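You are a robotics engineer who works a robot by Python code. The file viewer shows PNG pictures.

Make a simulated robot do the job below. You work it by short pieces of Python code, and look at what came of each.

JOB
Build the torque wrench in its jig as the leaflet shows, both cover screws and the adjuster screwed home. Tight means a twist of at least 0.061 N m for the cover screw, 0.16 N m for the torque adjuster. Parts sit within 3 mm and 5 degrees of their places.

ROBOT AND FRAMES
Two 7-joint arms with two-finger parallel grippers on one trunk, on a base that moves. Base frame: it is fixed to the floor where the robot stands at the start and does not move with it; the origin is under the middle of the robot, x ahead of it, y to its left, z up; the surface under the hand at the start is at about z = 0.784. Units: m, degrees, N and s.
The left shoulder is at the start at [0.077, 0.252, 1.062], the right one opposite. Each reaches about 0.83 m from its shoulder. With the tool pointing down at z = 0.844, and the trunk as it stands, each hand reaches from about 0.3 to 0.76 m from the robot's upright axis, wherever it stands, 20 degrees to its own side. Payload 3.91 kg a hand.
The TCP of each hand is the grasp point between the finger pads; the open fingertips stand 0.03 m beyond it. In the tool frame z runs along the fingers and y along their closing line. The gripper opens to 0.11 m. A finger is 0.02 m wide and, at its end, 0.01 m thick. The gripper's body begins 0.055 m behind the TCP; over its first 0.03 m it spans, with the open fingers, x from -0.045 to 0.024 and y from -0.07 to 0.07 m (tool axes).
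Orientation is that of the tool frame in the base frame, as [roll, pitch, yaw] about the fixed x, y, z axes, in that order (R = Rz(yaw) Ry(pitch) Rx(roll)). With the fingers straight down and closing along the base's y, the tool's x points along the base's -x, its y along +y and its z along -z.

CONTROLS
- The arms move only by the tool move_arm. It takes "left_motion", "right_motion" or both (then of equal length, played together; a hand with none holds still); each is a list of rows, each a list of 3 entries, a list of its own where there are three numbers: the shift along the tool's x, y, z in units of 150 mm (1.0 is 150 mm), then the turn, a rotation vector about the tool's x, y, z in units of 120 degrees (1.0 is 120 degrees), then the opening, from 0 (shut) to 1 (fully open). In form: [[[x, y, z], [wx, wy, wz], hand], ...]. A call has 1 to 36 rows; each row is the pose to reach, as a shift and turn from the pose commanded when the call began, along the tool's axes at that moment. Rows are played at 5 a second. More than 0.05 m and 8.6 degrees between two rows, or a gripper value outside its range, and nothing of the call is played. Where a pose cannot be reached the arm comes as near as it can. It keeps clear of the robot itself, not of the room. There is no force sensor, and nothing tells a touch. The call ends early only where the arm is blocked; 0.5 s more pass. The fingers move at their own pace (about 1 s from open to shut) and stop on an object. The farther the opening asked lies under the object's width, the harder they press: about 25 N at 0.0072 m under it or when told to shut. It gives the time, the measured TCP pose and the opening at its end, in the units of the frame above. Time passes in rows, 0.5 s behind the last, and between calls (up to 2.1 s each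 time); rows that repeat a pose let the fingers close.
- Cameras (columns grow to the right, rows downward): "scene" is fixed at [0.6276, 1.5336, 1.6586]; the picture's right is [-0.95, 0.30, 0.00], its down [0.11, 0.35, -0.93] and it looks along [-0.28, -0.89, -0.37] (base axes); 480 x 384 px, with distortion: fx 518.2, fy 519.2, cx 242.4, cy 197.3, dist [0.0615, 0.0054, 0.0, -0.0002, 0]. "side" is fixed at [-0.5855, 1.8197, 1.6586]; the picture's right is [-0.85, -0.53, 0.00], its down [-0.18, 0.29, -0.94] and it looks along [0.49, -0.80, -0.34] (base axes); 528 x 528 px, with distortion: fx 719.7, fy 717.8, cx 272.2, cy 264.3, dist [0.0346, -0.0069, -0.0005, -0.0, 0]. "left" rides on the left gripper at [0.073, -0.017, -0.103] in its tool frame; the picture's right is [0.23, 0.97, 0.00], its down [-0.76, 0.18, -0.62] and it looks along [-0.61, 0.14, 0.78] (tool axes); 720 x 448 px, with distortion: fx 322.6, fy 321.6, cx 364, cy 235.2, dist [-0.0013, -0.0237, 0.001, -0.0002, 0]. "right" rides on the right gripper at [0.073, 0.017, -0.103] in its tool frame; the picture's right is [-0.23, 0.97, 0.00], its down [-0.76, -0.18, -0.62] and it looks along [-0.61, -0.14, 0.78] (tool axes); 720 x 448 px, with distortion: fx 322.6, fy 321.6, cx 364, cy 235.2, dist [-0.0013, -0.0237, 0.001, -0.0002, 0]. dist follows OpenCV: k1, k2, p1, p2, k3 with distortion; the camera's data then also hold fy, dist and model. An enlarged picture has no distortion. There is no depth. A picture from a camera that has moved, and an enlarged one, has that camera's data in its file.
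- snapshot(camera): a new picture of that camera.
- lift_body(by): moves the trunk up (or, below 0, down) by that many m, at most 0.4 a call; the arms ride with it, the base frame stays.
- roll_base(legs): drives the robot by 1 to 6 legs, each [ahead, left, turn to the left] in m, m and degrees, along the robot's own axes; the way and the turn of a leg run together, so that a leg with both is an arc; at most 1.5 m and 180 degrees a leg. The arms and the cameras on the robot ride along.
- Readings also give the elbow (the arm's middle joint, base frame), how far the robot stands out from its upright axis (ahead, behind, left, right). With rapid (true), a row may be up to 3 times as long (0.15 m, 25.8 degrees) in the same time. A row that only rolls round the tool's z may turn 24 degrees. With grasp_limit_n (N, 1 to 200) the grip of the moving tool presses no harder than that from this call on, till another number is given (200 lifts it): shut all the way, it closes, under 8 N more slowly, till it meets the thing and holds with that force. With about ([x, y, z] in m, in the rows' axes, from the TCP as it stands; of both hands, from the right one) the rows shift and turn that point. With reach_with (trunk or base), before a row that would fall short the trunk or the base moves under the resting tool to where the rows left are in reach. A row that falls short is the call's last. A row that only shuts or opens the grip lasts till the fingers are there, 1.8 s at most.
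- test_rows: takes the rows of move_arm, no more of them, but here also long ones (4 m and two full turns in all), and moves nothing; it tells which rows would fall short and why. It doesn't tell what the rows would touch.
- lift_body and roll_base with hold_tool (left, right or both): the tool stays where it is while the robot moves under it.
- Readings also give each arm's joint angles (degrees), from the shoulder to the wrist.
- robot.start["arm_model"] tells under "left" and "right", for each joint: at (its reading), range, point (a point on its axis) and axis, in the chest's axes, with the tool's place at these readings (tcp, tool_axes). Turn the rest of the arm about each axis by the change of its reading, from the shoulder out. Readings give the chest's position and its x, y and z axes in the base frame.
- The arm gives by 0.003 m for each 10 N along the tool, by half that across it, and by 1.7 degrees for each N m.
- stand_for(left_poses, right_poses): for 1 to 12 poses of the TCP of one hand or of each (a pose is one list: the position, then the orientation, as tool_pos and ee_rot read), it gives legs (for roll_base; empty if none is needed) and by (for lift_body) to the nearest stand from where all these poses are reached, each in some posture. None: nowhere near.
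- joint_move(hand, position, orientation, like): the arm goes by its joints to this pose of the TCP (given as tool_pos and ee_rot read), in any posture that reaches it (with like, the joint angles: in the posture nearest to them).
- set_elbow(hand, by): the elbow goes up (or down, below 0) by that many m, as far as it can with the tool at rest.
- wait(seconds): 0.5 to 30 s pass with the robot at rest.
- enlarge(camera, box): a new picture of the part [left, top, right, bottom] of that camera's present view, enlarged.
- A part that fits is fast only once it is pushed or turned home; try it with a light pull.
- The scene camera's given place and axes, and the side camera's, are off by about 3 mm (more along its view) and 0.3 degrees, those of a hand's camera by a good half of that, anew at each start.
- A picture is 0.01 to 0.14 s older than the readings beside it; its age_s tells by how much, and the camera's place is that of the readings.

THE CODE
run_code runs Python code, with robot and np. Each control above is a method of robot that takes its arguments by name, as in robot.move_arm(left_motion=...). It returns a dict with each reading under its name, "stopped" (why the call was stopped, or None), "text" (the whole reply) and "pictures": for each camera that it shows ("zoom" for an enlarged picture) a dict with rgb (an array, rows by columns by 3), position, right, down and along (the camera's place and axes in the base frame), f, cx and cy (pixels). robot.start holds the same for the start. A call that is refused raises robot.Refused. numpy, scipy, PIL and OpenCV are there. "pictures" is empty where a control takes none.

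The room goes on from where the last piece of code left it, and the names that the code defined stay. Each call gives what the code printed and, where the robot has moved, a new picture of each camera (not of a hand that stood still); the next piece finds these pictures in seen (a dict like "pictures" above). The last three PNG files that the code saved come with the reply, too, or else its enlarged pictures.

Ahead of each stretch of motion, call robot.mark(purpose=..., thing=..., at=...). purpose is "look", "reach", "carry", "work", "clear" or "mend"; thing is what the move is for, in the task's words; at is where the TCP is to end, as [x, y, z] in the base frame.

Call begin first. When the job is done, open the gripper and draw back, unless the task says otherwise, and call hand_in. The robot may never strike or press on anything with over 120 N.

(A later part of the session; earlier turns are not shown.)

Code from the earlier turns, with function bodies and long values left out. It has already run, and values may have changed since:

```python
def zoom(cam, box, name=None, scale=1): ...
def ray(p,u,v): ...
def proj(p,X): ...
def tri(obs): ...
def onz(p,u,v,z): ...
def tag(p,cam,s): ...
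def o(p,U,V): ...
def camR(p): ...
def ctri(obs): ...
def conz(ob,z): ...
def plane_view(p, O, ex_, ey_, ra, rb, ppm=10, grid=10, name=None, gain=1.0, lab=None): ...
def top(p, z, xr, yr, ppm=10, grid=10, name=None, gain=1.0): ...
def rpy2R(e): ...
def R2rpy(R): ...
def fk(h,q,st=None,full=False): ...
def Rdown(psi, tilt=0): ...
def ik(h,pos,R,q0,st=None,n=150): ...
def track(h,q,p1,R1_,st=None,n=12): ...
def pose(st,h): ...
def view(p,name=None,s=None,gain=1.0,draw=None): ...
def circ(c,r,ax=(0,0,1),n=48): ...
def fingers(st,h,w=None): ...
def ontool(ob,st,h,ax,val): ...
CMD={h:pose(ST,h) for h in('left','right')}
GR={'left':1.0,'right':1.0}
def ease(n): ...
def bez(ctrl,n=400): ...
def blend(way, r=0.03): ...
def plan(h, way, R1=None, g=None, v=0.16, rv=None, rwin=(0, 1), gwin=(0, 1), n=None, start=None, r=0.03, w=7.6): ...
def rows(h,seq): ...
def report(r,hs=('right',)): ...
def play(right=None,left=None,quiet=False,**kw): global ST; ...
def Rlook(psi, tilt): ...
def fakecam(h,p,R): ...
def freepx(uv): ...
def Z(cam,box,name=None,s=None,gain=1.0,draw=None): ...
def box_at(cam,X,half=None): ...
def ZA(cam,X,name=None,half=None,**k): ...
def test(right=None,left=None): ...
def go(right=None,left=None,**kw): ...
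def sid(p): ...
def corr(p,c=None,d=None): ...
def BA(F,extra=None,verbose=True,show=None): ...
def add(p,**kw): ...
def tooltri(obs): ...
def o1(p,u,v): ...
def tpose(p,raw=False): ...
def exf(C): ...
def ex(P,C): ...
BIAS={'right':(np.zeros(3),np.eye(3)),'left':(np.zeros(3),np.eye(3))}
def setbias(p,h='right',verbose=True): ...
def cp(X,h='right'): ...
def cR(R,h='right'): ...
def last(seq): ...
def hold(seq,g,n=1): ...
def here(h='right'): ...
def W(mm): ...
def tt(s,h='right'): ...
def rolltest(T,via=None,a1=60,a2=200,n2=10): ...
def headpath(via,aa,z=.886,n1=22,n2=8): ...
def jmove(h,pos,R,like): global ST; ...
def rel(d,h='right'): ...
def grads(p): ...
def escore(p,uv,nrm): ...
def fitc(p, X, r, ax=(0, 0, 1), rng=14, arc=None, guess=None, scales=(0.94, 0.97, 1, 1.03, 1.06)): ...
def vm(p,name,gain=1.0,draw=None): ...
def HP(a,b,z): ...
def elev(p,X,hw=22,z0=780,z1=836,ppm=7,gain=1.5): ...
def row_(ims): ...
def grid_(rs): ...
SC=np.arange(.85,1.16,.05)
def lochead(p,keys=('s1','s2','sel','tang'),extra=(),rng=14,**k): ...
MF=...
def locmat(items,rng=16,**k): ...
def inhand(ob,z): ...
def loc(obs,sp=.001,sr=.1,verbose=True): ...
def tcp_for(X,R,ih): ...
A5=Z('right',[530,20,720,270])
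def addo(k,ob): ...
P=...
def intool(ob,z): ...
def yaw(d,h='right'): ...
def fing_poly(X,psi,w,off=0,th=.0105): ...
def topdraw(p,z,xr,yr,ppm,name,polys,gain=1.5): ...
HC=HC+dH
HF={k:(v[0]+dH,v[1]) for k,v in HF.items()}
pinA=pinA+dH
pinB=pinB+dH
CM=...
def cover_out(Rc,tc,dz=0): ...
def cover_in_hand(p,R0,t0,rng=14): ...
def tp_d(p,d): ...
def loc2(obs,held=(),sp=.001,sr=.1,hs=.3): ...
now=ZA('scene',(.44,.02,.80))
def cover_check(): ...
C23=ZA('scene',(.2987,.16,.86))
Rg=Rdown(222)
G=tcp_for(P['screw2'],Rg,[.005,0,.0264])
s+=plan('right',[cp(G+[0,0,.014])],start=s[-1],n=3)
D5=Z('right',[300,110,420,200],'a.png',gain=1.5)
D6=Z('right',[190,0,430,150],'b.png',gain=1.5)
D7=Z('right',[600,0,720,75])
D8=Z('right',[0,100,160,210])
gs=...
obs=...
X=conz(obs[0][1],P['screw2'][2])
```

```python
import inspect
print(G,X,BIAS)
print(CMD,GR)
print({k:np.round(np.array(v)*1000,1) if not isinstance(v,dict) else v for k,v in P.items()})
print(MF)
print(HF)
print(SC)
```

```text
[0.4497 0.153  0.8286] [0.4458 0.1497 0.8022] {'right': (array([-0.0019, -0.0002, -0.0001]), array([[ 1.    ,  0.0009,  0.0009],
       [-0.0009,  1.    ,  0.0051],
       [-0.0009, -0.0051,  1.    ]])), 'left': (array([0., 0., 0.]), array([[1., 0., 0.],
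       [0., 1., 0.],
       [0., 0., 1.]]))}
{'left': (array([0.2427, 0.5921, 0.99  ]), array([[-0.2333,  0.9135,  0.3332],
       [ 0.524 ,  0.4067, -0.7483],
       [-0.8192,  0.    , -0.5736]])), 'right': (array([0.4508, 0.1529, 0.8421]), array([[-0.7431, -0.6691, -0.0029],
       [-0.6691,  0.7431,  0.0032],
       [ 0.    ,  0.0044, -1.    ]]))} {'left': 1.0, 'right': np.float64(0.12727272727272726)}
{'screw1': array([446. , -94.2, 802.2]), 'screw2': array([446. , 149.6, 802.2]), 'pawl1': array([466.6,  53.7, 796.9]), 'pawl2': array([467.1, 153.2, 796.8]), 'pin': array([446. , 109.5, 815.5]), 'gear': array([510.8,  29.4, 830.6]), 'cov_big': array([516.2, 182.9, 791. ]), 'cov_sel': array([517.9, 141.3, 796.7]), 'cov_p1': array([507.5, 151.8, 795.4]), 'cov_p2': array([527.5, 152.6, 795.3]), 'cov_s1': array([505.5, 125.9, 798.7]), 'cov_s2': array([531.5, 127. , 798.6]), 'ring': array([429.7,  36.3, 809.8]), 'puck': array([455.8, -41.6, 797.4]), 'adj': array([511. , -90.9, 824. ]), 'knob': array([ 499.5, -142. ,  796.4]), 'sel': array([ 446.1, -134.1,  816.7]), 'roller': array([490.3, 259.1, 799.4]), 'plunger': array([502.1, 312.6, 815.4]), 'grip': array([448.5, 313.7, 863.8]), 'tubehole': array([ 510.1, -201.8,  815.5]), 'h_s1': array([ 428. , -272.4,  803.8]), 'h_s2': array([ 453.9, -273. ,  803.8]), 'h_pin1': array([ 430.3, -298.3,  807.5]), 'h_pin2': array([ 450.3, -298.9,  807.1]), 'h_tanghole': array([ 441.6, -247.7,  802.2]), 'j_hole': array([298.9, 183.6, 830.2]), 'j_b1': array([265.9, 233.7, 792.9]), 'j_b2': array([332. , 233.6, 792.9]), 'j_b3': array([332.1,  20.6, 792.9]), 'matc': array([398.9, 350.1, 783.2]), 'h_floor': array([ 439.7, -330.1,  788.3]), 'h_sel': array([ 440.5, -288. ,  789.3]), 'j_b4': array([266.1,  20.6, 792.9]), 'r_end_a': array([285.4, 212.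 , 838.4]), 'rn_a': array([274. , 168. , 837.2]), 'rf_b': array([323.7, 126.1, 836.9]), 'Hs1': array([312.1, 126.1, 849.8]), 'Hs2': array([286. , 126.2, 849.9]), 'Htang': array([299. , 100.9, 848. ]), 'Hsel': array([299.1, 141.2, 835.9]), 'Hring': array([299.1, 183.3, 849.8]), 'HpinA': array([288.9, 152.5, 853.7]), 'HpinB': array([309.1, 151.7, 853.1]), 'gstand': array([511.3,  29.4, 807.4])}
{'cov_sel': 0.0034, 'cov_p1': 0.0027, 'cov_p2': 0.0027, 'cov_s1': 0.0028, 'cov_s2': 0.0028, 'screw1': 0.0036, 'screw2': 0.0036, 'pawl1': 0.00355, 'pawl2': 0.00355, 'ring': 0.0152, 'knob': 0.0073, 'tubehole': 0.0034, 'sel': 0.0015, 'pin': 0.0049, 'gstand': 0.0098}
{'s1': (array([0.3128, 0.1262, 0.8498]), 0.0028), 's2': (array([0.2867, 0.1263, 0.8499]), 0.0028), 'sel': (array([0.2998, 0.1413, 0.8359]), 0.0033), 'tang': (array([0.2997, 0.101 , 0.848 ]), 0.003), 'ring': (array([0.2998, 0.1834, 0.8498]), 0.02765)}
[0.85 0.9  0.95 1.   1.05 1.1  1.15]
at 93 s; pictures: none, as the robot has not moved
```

```python
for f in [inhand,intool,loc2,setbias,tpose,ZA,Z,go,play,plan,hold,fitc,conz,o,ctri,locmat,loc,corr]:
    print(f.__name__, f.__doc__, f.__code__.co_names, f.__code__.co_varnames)
p=ZA('right',X,'a.png',half=50)
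print(seen.keys())
```

```text
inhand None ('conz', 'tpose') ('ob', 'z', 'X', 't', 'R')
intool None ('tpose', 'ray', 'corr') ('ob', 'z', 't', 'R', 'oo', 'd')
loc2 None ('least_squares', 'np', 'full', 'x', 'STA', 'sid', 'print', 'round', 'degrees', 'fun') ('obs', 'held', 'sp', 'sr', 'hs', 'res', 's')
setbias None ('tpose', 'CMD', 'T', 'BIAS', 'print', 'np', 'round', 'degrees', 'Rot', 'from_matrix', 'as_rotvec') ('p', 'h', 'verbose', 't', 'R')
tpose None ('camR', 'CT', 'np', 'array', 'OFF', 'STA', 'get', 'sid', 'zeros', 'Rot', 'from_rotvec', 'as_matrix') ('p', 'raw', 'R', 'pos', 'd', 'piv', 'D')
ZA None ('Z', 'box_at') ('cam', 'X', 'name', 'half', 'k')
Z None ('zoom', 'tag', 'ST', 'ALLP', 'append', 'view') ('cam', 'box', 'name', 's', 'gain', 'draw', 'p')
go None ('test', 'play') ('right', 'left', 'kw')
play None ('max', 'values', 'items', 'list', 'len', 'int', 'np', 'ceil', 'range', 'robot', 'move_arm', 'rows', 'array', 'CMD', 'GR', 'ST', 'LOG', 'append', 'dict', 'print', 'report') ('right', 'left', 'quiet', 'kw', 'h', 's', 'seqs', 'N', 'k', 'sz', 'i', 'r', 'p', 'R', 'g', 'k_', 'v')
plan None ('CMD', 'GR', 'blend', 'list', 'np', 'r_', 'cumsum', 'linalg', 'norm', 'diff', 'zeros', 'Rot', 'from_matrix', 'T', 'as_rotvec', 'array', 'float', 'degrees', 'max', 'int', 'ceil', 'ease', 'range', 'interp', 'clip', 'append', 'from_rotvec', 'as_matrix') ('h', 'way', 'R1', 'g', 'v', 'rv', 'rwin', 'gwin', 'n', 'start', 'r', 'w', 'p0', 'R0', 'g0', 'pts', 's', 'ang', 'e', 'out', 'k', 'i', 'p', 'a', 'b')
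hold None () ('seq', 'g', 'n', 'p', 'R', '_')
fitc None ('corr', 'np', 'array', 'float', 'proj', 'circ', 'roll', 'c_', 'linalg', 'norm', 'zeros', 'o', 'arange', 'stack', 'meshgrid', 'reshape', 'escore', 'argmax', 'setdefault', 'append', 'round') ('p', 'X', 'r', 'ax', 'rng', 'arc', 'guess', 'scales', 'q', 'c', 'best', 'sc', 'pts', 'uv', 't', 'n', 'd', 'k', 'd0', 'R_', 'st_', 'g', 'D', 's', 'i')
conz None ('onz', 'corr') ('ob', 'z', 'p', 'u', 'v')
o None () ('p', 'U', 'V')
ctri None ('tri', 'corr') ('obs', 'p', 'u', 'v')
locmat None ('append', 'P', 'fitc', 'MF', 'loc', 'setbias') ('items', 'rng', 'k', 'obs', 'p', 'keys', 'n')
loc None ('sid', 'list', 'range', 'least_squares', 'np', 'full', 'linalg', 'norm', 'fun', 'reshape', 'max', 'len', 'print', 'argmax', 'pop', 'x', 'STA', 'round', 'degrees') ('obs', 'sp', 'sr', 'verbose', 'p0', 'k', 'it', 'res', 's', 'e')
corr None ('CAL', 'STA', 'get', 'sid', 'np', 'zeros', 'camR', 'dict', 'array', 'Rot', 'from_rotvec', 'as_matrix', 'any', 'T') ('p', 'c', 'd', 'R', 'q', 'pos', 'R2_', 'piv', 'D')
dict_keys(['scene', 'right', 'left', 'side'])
at 93 s; pictures: a.png
```

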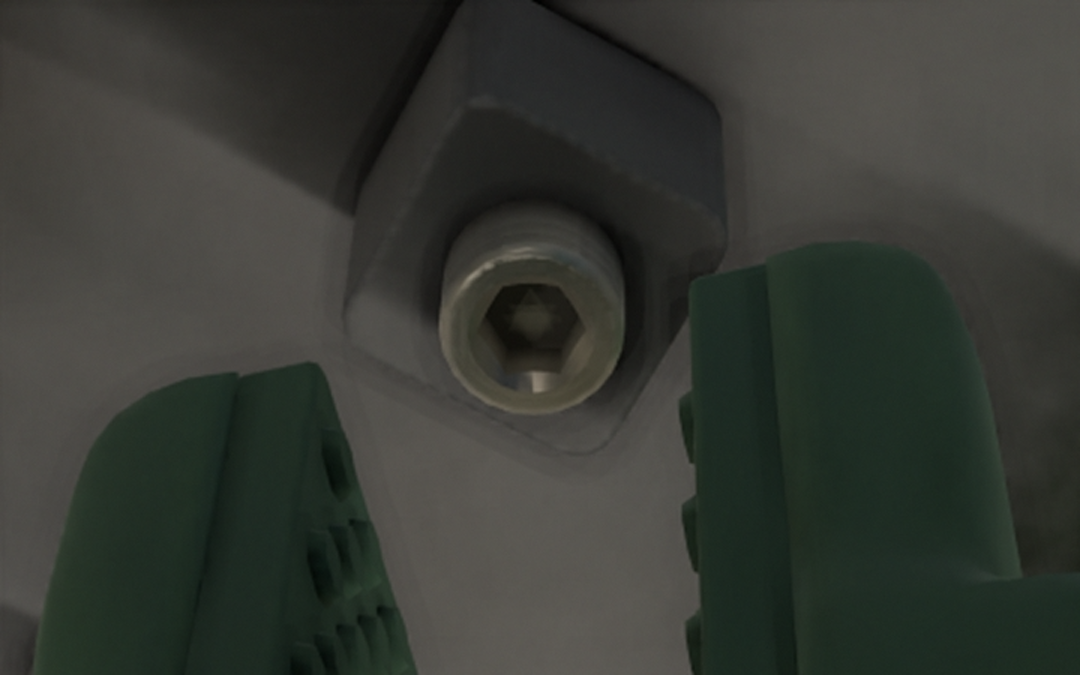

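```python
s=plan('right',[cp(G+[0,0,.008]),cp(G)],cR(Rg),v=.03)
s=hold(s,GR['right'],1); s=hold(s,0,1)
r=go(s)
p=ZA('right',X,'a.png',half=50)
```

```text
right t 93.4 pos [451.4 152.9 832.7] err [-0.19 -0.24  4.  ] roterr [ 0.06 -0.04 -0.05] w 0.0 q [ 115   16  -88   97  -97   90 -141] stopped None
at 93 s; pictures: scene, right, side, a.png
```

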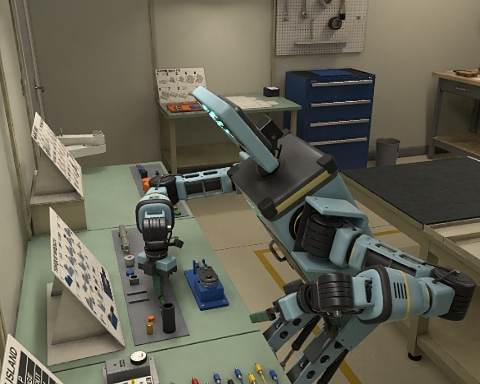

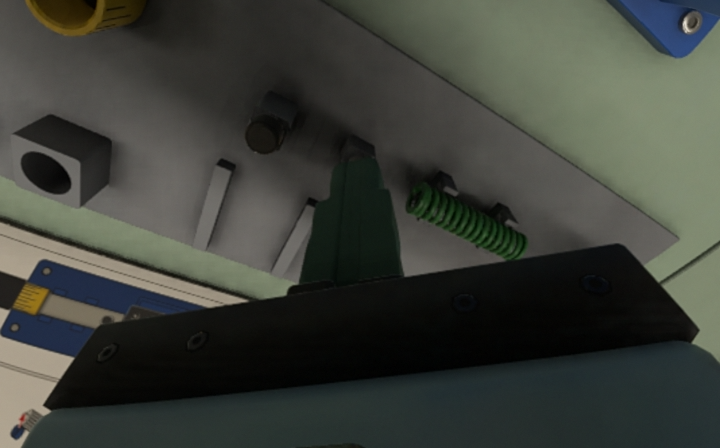

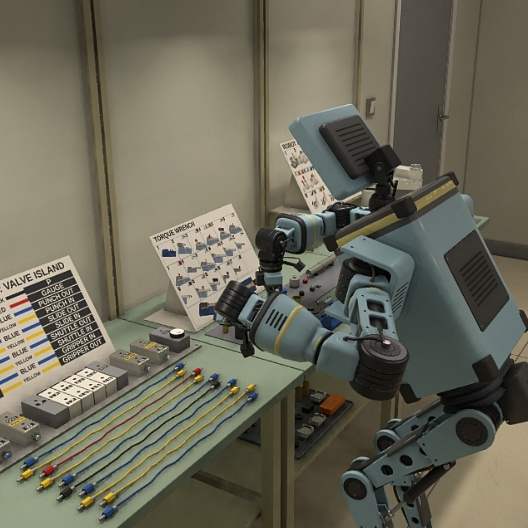

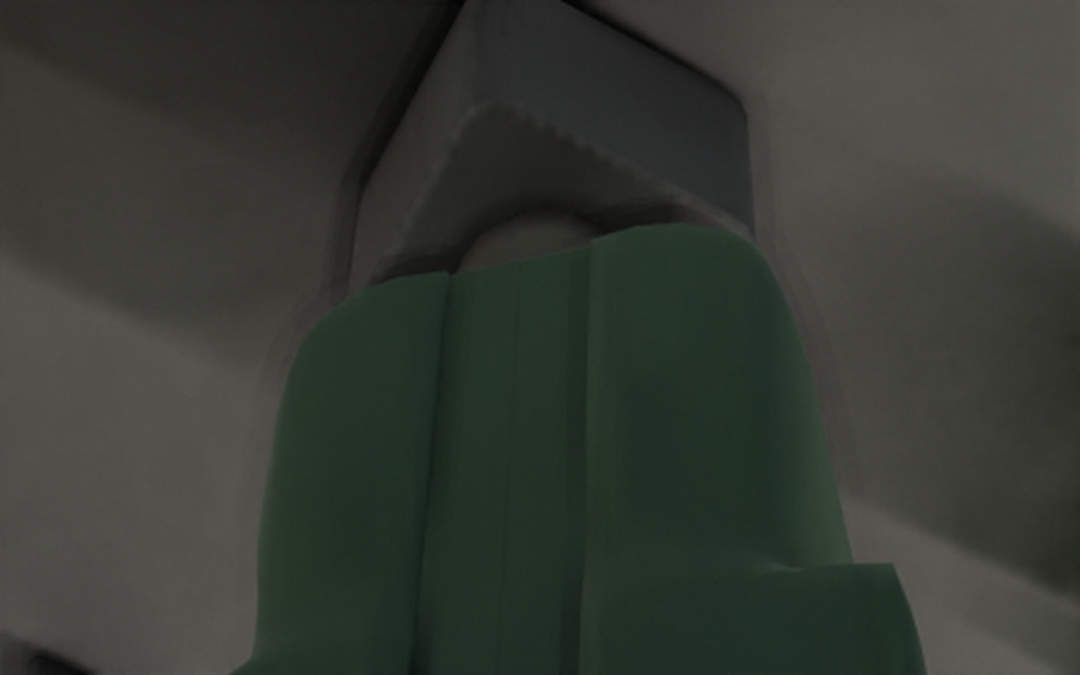

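```python
def H(seq,g,n=1): return list(seq)+hold(seq,g,n)
robot.mark(purpose='mend',thing='cover screw',at=[float(v) for v in G])
s=plan('right',[cp(G+[0,0,.0085])],cR(Rg),n=2)
s=H(s,14/110,2)
for a in s: print(np.round(a[0]*1000,2),a[2])
r=go(s)
p=ZA('right',X,'a.png',half=50)
```

```text
[451.59 153.14 832.95] 0
[451.59 153.14 837.2 ] 0
[451.59 153.14 837.2 ] 0.12727272727272726
[451.59 153.14 837.2 ] 0.12727272727272726
right t 94.5 pos [451.  153.1 837. ] err [-0.59 -0.04 -0.2 ] roterr [-0.01  0.04 -0.05] w 13.9 q [ 115   16  -88   98  -96   90 -141] stopped None
at 95 s; pictures: scene, right, side, a.png
```

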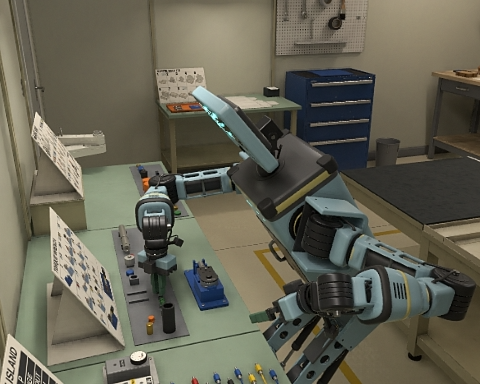

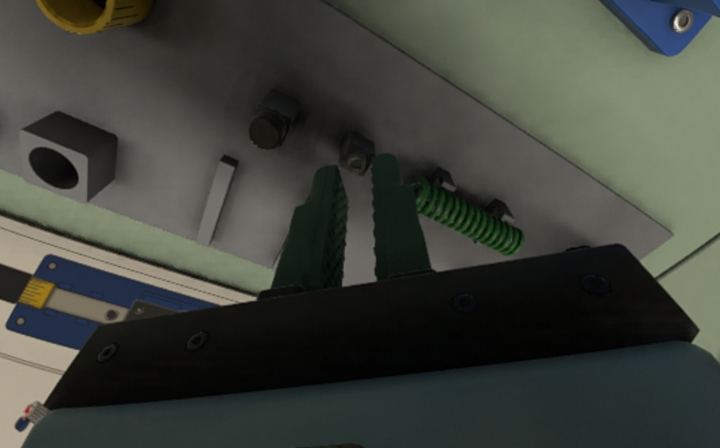

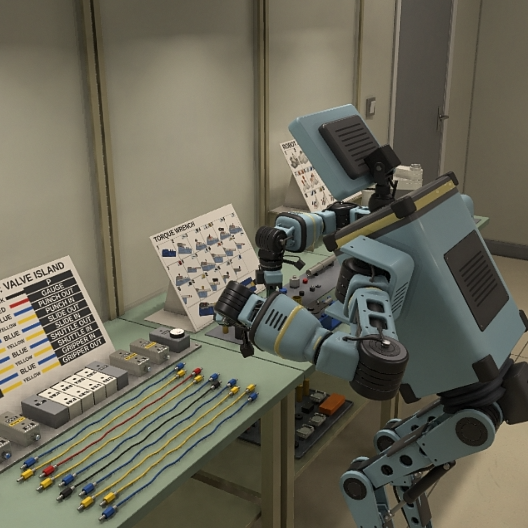

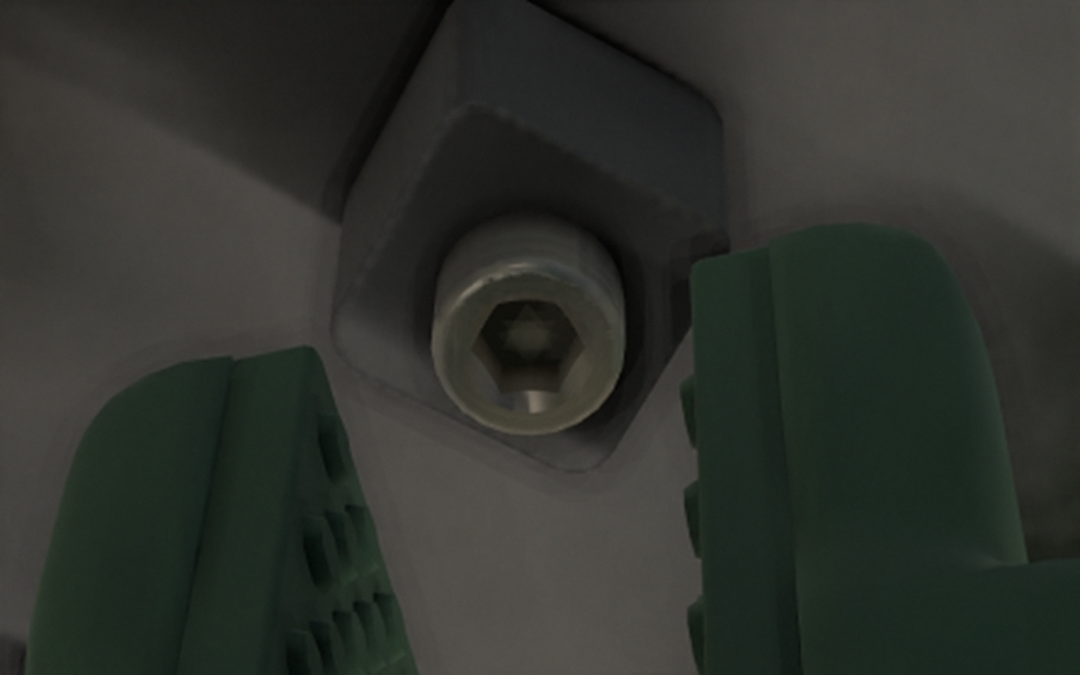

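```python
ob=fitc(p,X,MF['screw2'],scales=SC)
print(ob[1:] if isinstance(ob,tuple) else ob)
print(np.round(inhand(ob,.8022)*1000,2))
print(np.round(conz(ob,.8022)*1000,2), tpose(p)[0]*1000)
```

```text
(np.float64(351.6244691162298), np.float64(230.97431922796773))
[ 4.81 -0.32 36.09]
[446.46 149.25 802.2 ] [449.9054 152.5407 838.2921]
at 95 s; pictures: none, as the robot has not moved
```

```python
robot.mark(purpose='reach',thing='cover screw',at=[float(v) for v in G])
s=plan('right',[cp(G)],cR(Rg),n=3)
s=H(s,14/110,1); s=H(s,0,2)
for a in s: print(np.round(a[0]*1000,2),a[2])
r=go(s)
p=ZA('right',X,'a.png',half=50)
```

```text
[451.59 153.14 834.37] 0.12727272727272726
[451.59 153.14 831.54] 0.12727272727272726
[451.59 153.14 828.7 ] 0.12727272727272726
[451.59 153.14 828.7 ] 0.12727272727272726
[451.59 153.14 828.7 ] 0
[451.59 153.14 828.7 ] 0
right t 96.1 pos [451.  152.9 828.1] err [-0.59 -0.24 -0.6 ] roterr [ 0.06  0.1  -0.05] w 7.2 q [ 114   16  -89   97  -97   90 -141] stopped None
at 96 s; pictures: scene, right, side, a.png
```

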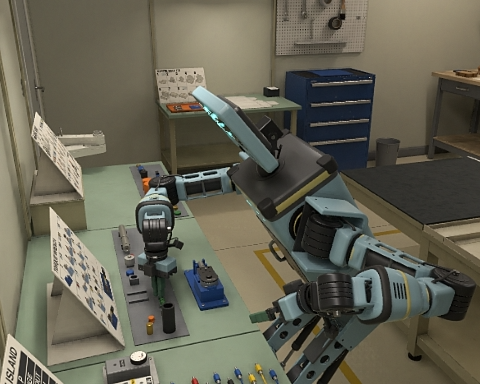

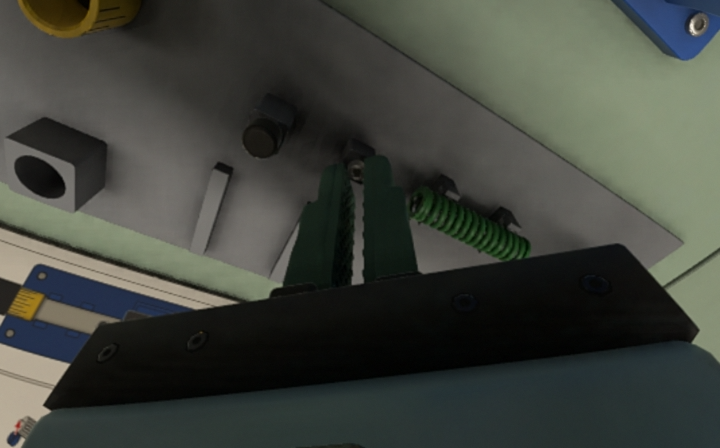

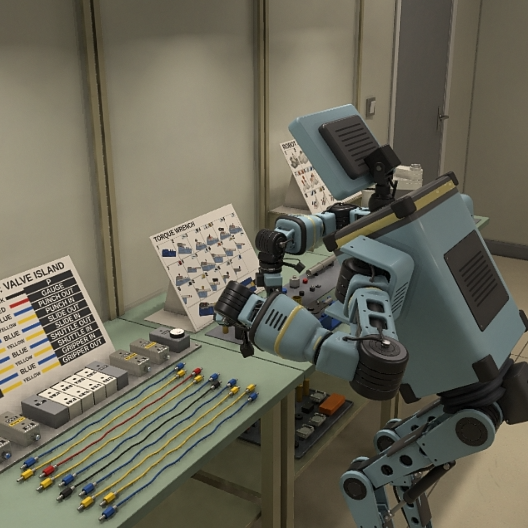

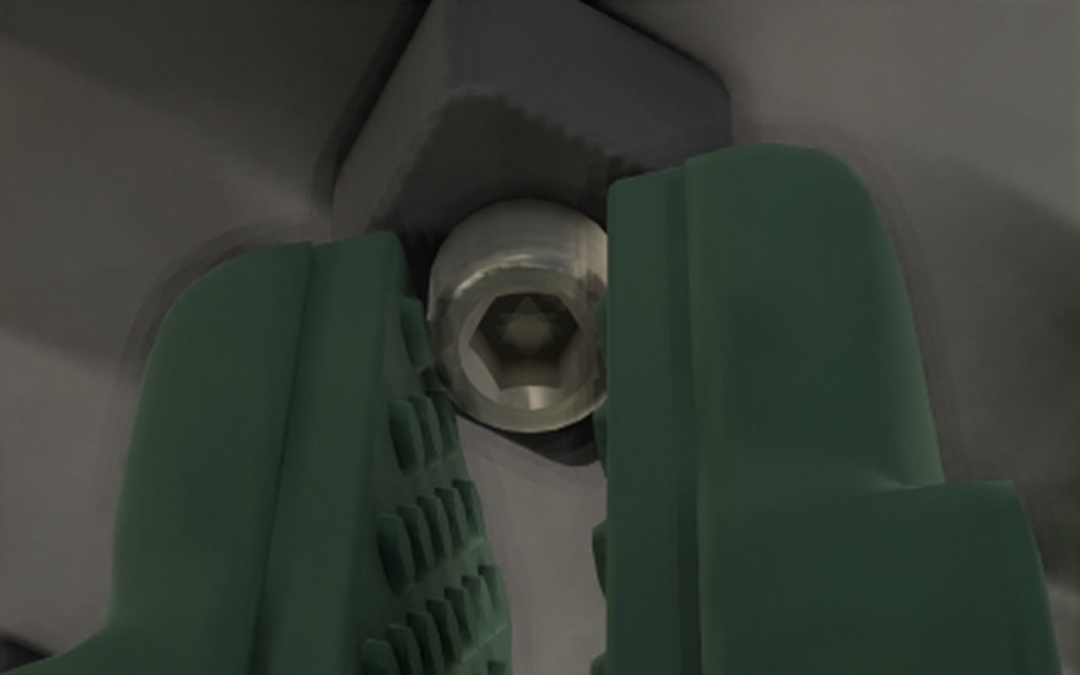

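```python
ob=o(p,526,348)
print(np.round(inhand(ob,.8022)*1000,2), np.round(intool(ob,.0263)*1000,2))
ob=fitc(p,X,MF['screw2'],scales=SC)
print(ob[1:],np.round(inhand(ob,.8022)*1000,2), np.round(intool(ob,.0263)*1000,2))
IH=np.array([.0048,0,.0263])
S1=HF['s1'][0].copy(); S1[2]=.85385
print(S1)
# screw top when the tip hangs 8 mm above the cover
T1=tcp_for(S1+[0,0,.005+.0135+.009],Rg,IH)
print(T1)
s=plan('right',[cp(G+[0,0,.03]),cp(G+[0,0,.075]),cp(T1+[.04,0,.02]),cp(T1+[0,0,.012]),cp(T1)],cR(Rg),v=.16)
for a in s: print(np.round(a[0]*1000,1),a[2])
print(tt(s))
```

```text
[ 5.01 -0.16 26.82] [ 5.28 -0.08 26.3 ]
(np.float64(352.19426389804755), np.float64(233.16312718729546)) [ 4.9  -0.08 26.82] [ 5.17 -0.   26.3 ]
[0.3128 0.1262 0.8538]
[0.3163 0.1294 0.9076]
[451.6 153.1 836.4] 0
[451.6 153.1 859.6] 0
[450.3 152.8 890.3] 0
[428.3 147.3 909.5] 0
[399.4 139.9 917.1] 0
[370.1 133.  923.8] 0
[339.6 129.6 924. ] 0
[318.7 129.6 915.4] 0
[318.3 129.6 907.7] 0
OK
at 96 s; pictures: scene, side
```

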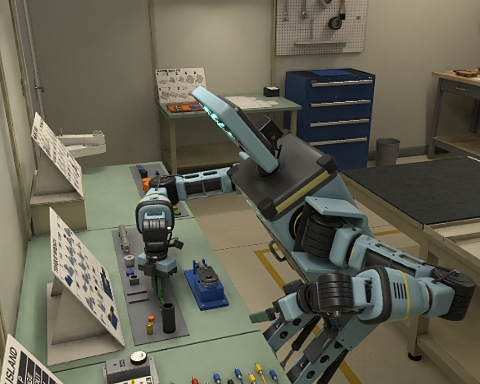

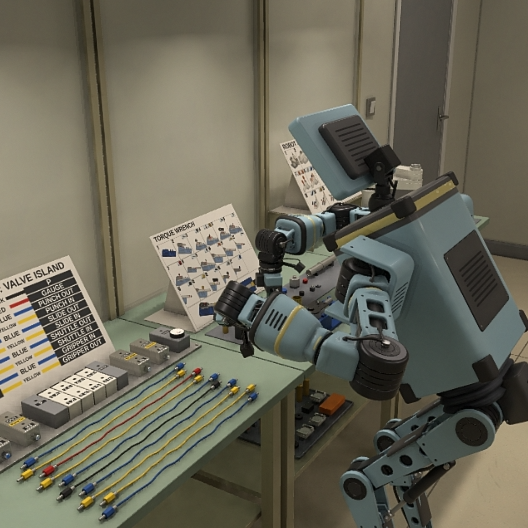

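```python
IH=np.array([.005,0,.0265])
T1=tcp_for(S1+[0,0,.005+.0135+.009],Rg,IH)
robot.mark(purpose='carry',thing='cover screw',at=[float(v) for v in tcp_for(S1+[0,0,.008],Rg,IH)])
p0=CMD['right'][0]
s=[(p0+[0,0,dz],cR(Rg),0) for dz in (.004,.012,.026)]
s2=plan('right',[cp(G+[0,0,.075]),cp(T1+[.04,0,.02]),cp(T1+[0,0,.010]),cp(T1+[0,0,.004])],cR(Rg),v=.15,start=s[-1])
s=s+s2+[(cp(T1+[0,0,.0015]),cR(Rg),0),(cp(T1),cR(Rg),0)]
for a in s: print(np.round(a[0]*1000,1),a[2])
r=go(s)
p=ZA('right',S1,'a.png',half=70)
```

```text
[451.6 153.1 832.7] 0
[451.6 153.1 840.7] 0
[451.6 153.1 854.7] 0
[451.6 153.1 861.3] 0
[451.5 153.1 881.1] 0
[439.9 150.2 903.6] 0
[416.1 144.2 912.9] 0
[391.3 138.  919.4] 0
[366.  132.4 924.4] 0
[339.8 129.7 923.3] 0
[320.9 129.7 917.3] 0
[318.4 129.7 911.9] 0
[318.4 129.7 909.4] 0
[318.4 129.7 907.9] 0
right t 99.2 pos [319.3 128.4 907.4] err [ 0.88 -1.3  -0.52] roterr [ 0.06  0.1  -0.05] w 7.2 q [ 122   22  -83  126  -86   95 -117] stopped None
at 99 s; pictures: scene, right, side, a.png
```

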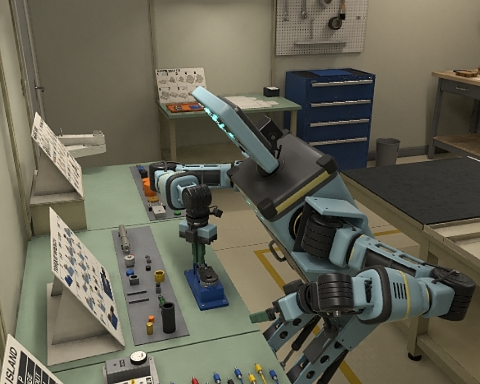

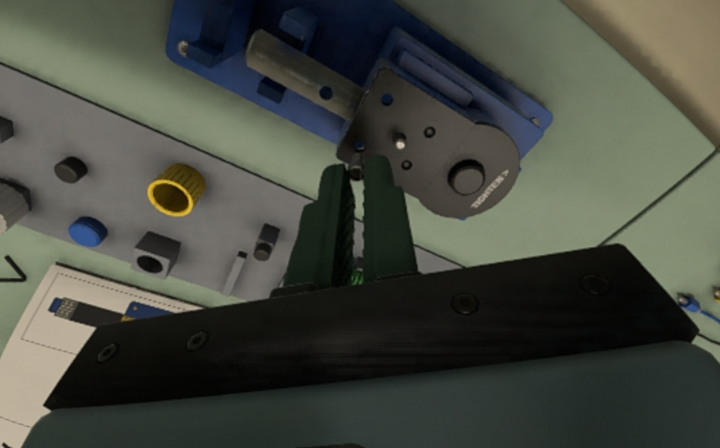

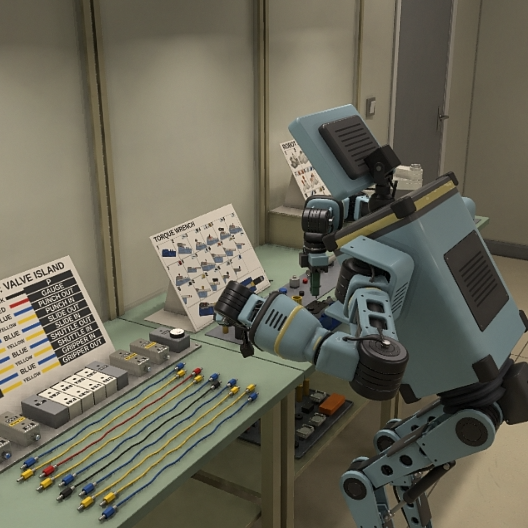

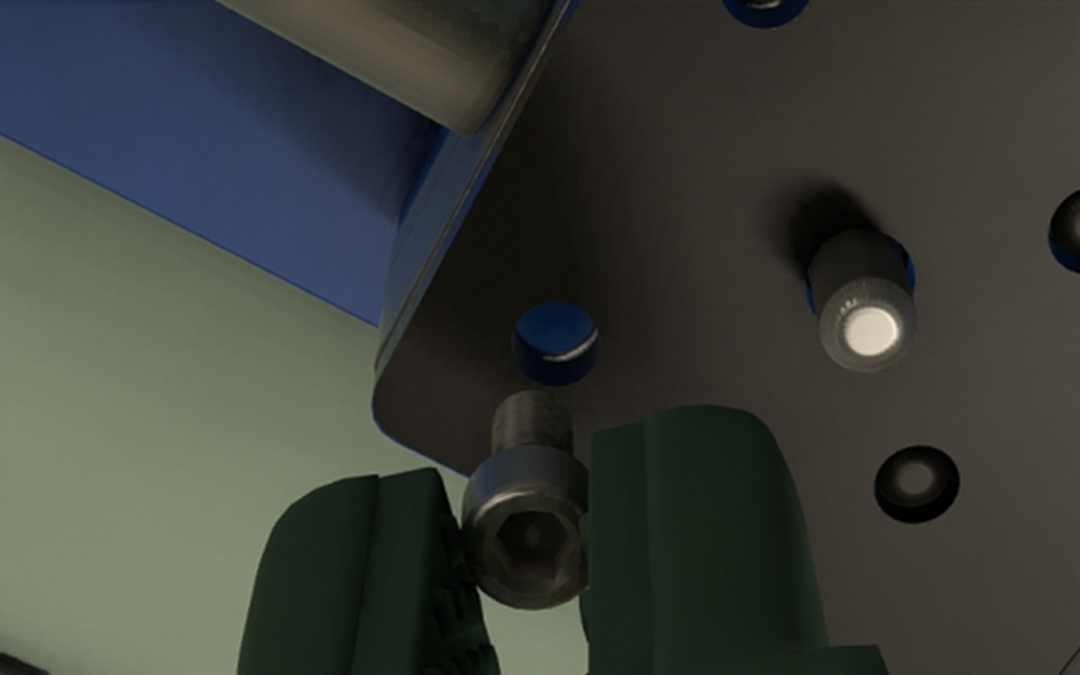

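```python
print(CM,pinA,pinB)
ZC=.85385
def cz(X): 
    X=np.array(X,float).copy(); X[2]=ZC; return X
CF={'s1':(cz(HF['s1'][0]),.0028),'s2':(cz(HF['s2'][0]),.0028),'pA':(cz(pinA),.0027),'pB':(cz(pinB),.0027)}
obs=[];ps={}
for k,(Xk,rk) in list(CF.items())+[('tang',HF['tang']),('b4',(P['j_b4'],.0023)),('b3',(P['j_b3'],.0023)),('b1',(P['j_b1'],.0023))]:
    uv=proj(corr(seen['right']),Xk)
    q=ZA('right',Xk,None,half=40)
    ob=fitc(q,Xk,rk,scales=SC)
    print(k,np.round(uv),np.round((conz(ob,Xk[2])-Xk)*1000,2))
    ps[k]=(q,ob,Xk)
view(p,'a.png',gain=1.8,draw=[circ(Xk,rk) for Xk,rk in CF.values()])
```

```text
{'cov_big': (0, 0), 'cov_sel': (-42.0, 0), 'cov_p1': (-31.3, 10), 'cov_p2': (-31.3, -10), 'cov_s1': (-57.15, 13), 'cov_s2': (-57.15, -13)} [0.2897 0.1521 0.8535] [0.3097 0.1521 0.8535]
Traceback (most recent call last):
  File "code97", line 8, in <module>
    uv=proj(corr(seen['right']),Xk)
            ~~~~^^^^^^^^^^^^^^^
  File "code25", line 5, in corr
    if c is None:c=CAL[p['cam']]
                       ~^^^^^^^
KeyError: 'cam'
at 99 s; pictures: none, as the robot has not moved
```

```python
ps={}
for k,(Xk,rk) in list(CF.items())+[('tang',HF['tang']),('b4',(P['j_b4'],.0023)),('b3',(P['j_b3'],.0023)),('b1',(P['j_b1'],.0023))]:
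    try:
        q=ZA('right',Xk,None,half=40)
        ob=fitc(q,Xk,rk,scales=SC)
        print(k,np.round((conz(ob,Xk[2])-Xk)*1000,2))
        ps[k]=(q,ob,Xk)
    except Exception as e: print(k,e)
view(p,'a.png',gain=1.8,draw=[circ(Xk,rk) for Xk,rk in CF.values()])
```

```text
s1 [-0.1   0.86  0.  ]
s2 [-0.1   0.71  0.  ]
pA [-0.12  0.92  0.  ]
pB [-0.09  0.99  0.  ]
tang [-0.52  0.55  0.  ]
b4 [-0.2  -0.88  0.  ]
b3 [-0.11 -0.41  0.  ]
b1 [-0.31  0.27  0.  ]
at 99 s; pictures: a.png
```

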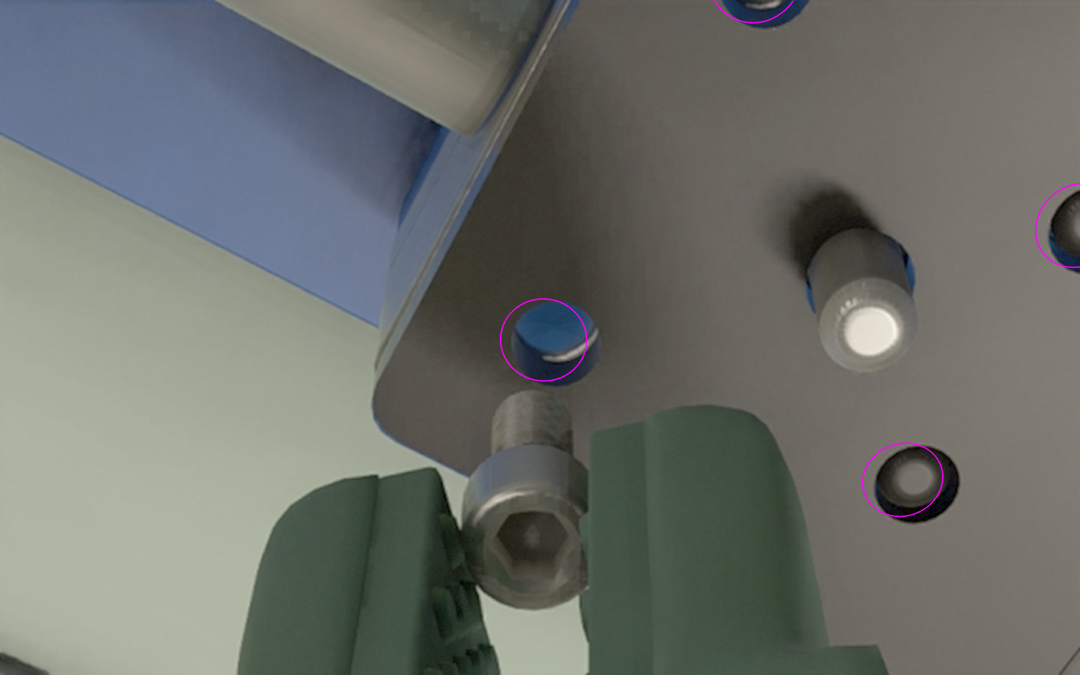

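```python
obs=[(ps[k][1],ps[k][2]) for k in ps]
print(obs[0][0][1:],)
try:
    loc(obs)
except Exception as e:
    print('err',e)
    obs=[(ps[k][2],ps[k][1]) for k in ps]; loc(obs)
for k in ps: print(k,np.round((conz(ps[k][1],ps[k][2][2])-ps[k][2])*1000,2))
setbias(p)
t,R=tpose(p)
def scr(t,R,IH,L=.0135,rs=.0025):
    ax=R[:,2]; c=t+R@IH
    return [circ(c,.0036,ax),circ(c+ax*.0005,.004,ax),circ(c+ax*.005,.004,ax),circ(c+ax*(.005+L),rs,ax)]
q=ZA('right',t+R@(IH+[0,0,.012]),'a.png',half=35,gain=2.2,draw=scr(t,R,IH)+[circ(*CF['s1'])])
```

```text
(np.float64(377.6652227271323), np.float64(227.7505882295212))
err invalid index to scalar variable.
dropped [0.2661 0.0206 0.7929]
dropped [0.2997 0.101  0.848 ]
loc [ 0.25 -1.01 -0.8 ] [ 0.422 -0.11   0.089] res px [-1.5  0.3  2.9  0.1  0.3 -0.7 -1.7 -0.8  0.1  0.7  0.4  0.5]
s1 [-0.06  0.07  0.  ]
s2 [ 0.07 -0.13  0.  ]
pA [0.04 0.01 0.  ]
pB [-0.01  0.12  0.  ]
tang [-0.41 -0.1   0.  ]
b4 [ 0.34 -0.53  0.  ]
b3 [-0.04 -0.01  0.  ]
b1 [-0.01 -0.06  0.  ]
true [317.52 128.46 907.28] bias [-0.9  -1.24 -0.65] [0.42 0.04 0.16]
at 99 s; pictures: a.png
```

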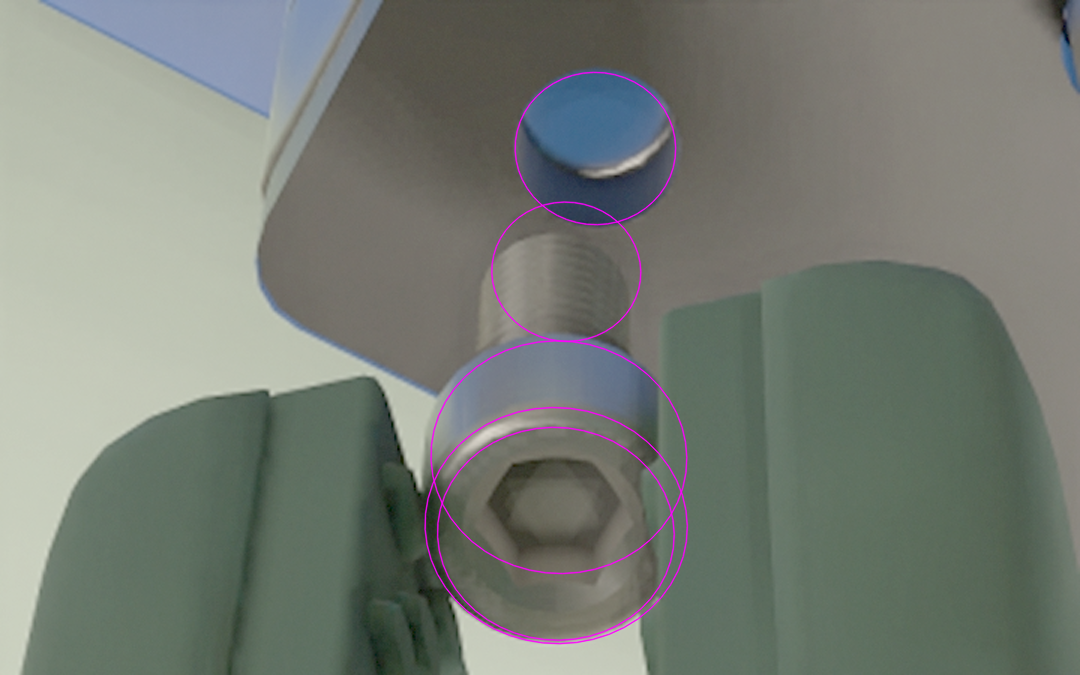

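```python
c=t+R@(IH+[0,0,.010])
q1=ZA('left',c,'b.png',half=25,gain=2.0,draw=scr(t,R,IH,L=.011)+[circ(*CF['s1'])])
q2=ZA('scene',c,'c.png',half=16,gain=2.0,draw=scr(t,R,IH,L=.011)+[circ(*CF['s1'])])
q=ZA('right',t+R@(IH+[0,0,.012]),'a.png',half=35,gain=2.2,draw=scr(t,R,IH,L=.011)+[circ(*CF['s1'])])
```

```text
at 99 s; pictures: b.png, c.png, a.png
```

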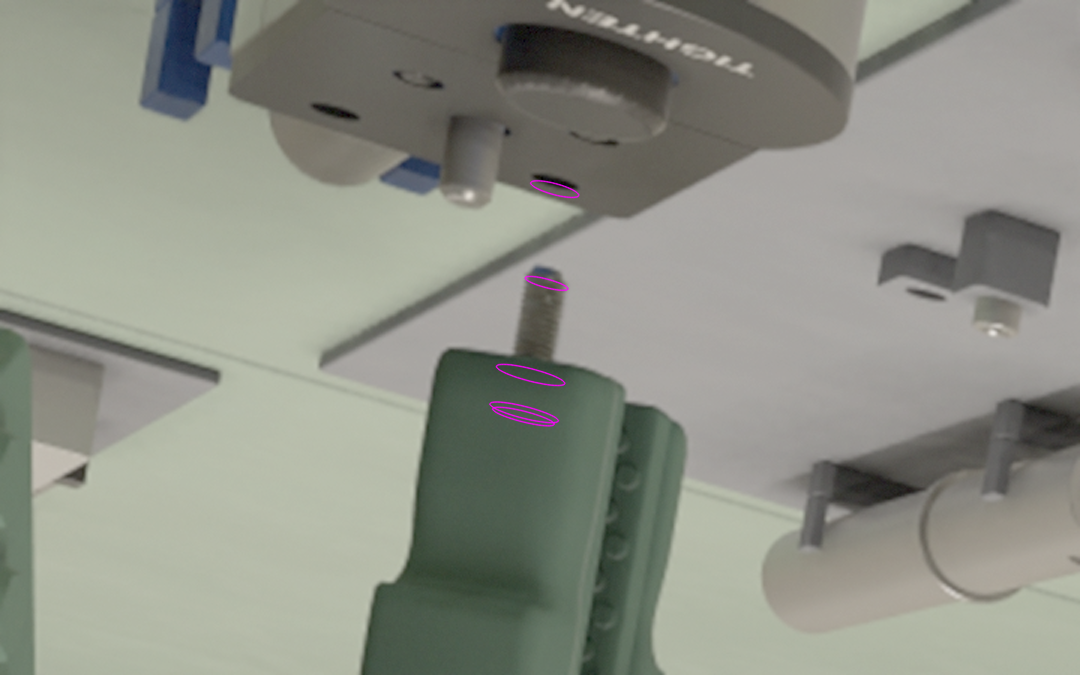

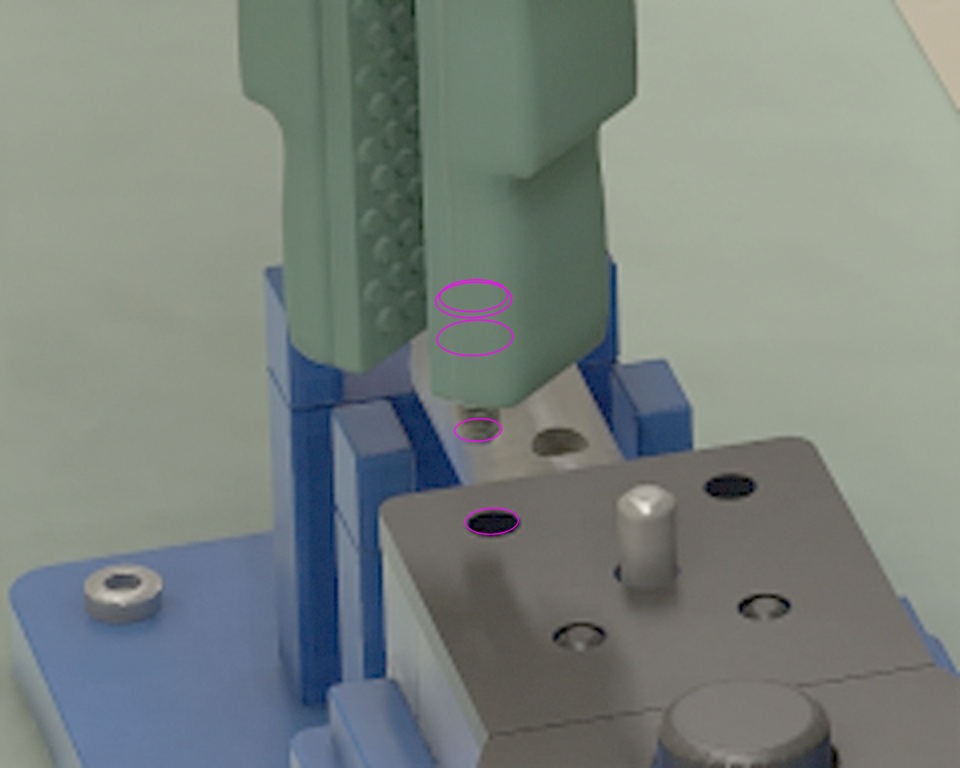

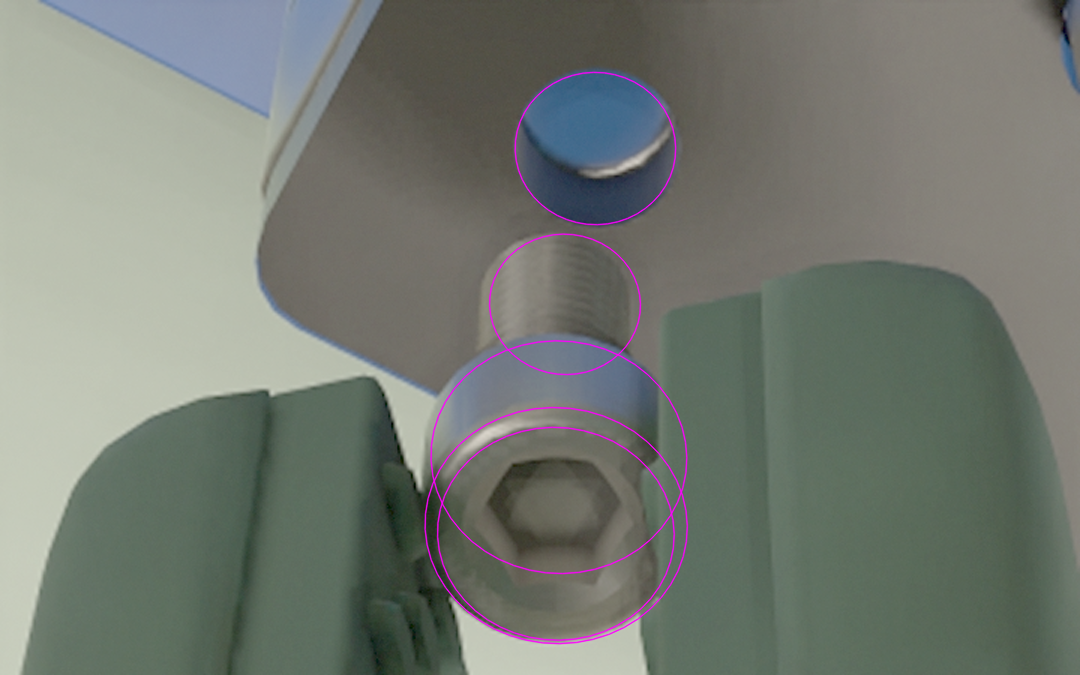

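```python
IH=np.array([.00505,-.00025,.0265]); LS=.012
def top_at(z,S=None): 
    S=S1 if S is None else S
    return np.array([S[0],S[1],z])
T2=tcp_for(top_at(ZC+.005+LS+.0015),Rg,IH)
s=plan('right',[cp(T2+[0,0,.003]),cp(T2)],cR(Rg),n=3)
for a in s: print(np.round(a[0]*1000,2),a[2])
r=go(s)
def locc(keys=('s1','s2','pA','pB','b3','b1'),verbose=True,cam='right',sb=True):
    FE=dict(CF); FE.update({'tang':HF['tang'],'b1':(P['j_b1'],.0023),'b2':(P['j_b2'],.0023),'b3':(P['j_b3'],.0023),'b4':(P['j_b4'],.0023)})
    ps={}
    for k in keys:
        Xk,rk=FE[k]
        q=ZA(cam,Xk,None,half=40)
        ps[k]=(q,fitc(q,Xk,rk,scales=SC),Xk)
    if verbose: print('raw',{k:np.round((conz(ps[k][1],ps[k][2][2])-ps[k][2])[:2]*1000,2).tolist() for k in ps})
    loc([(ps[k][2],ps[k][1]) for k in ps])
    if verbose: print('fit',{k:np.round((conz(ps[k][1],ps[k][2][2])-ps[k][2])[:2]*1000,2).tolist() for k in ps})
    if sb: setbias(q,cam)
    return q
p=locc(('s2','pA','pB','b3','b1'))
t,R=tpose(p)
print('tip',(t+R@(IH+[0,0,.005+LS])-S1)*1000)
q=ZA('right',t+R@(IH+[0,0,.012]),'a.png',half=35,gain=2.2,draw=scr(t,R,IH,L=.011)+[circ(*CF['s1'])])
c=t+R@(IH+[0,0,.010])
q1=ZA('left',c,'b.png',half=20,gain=2.0)
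```

```text
[317.83 130.35 905.17] 0
[317.35 130.89 902.38] 0
[317.26 130.99 899.5 ] 0
right t 100.1 pos [316.8 130.5 899. ] err [-0.46 -0.49 -0.5 ] roterr [0.29 0.33 0.26] w 7.2 q [ 121   21  -84  126  -87   95 -117] stopped None
raw {'s2': [-0.22, -0.16], 'pA': [-0.37, -0.15], 'pB': [-0.5, -0.14], 'b3': [-0.52, -0.3], 'b1': [-0.57, -1.3]}
loc [-0.05 -0.43  0.77] [ 0.414 -0.261 -0.003] res px [ 3.3 -0.1 -0.8 -0.4 -1.3 -1.  -0.4  0.8  0.8  1.3]
fit {'s2': [0.08, -0.14], 'pA': [-0.0, 0.05], 'pB': [0.02, 0.1], 'b3': [-0.07, 0.02], 'b1': [-0.04, -0.12]}
true [315.78 130.05 899.57] bias [-1.48 -0.94  0.07] [0.57 0.07 0.28]
tip [-0.5982  0.4148  2.2135]
at 100 s; pictures: scene, right, side, a.png, b.png
```

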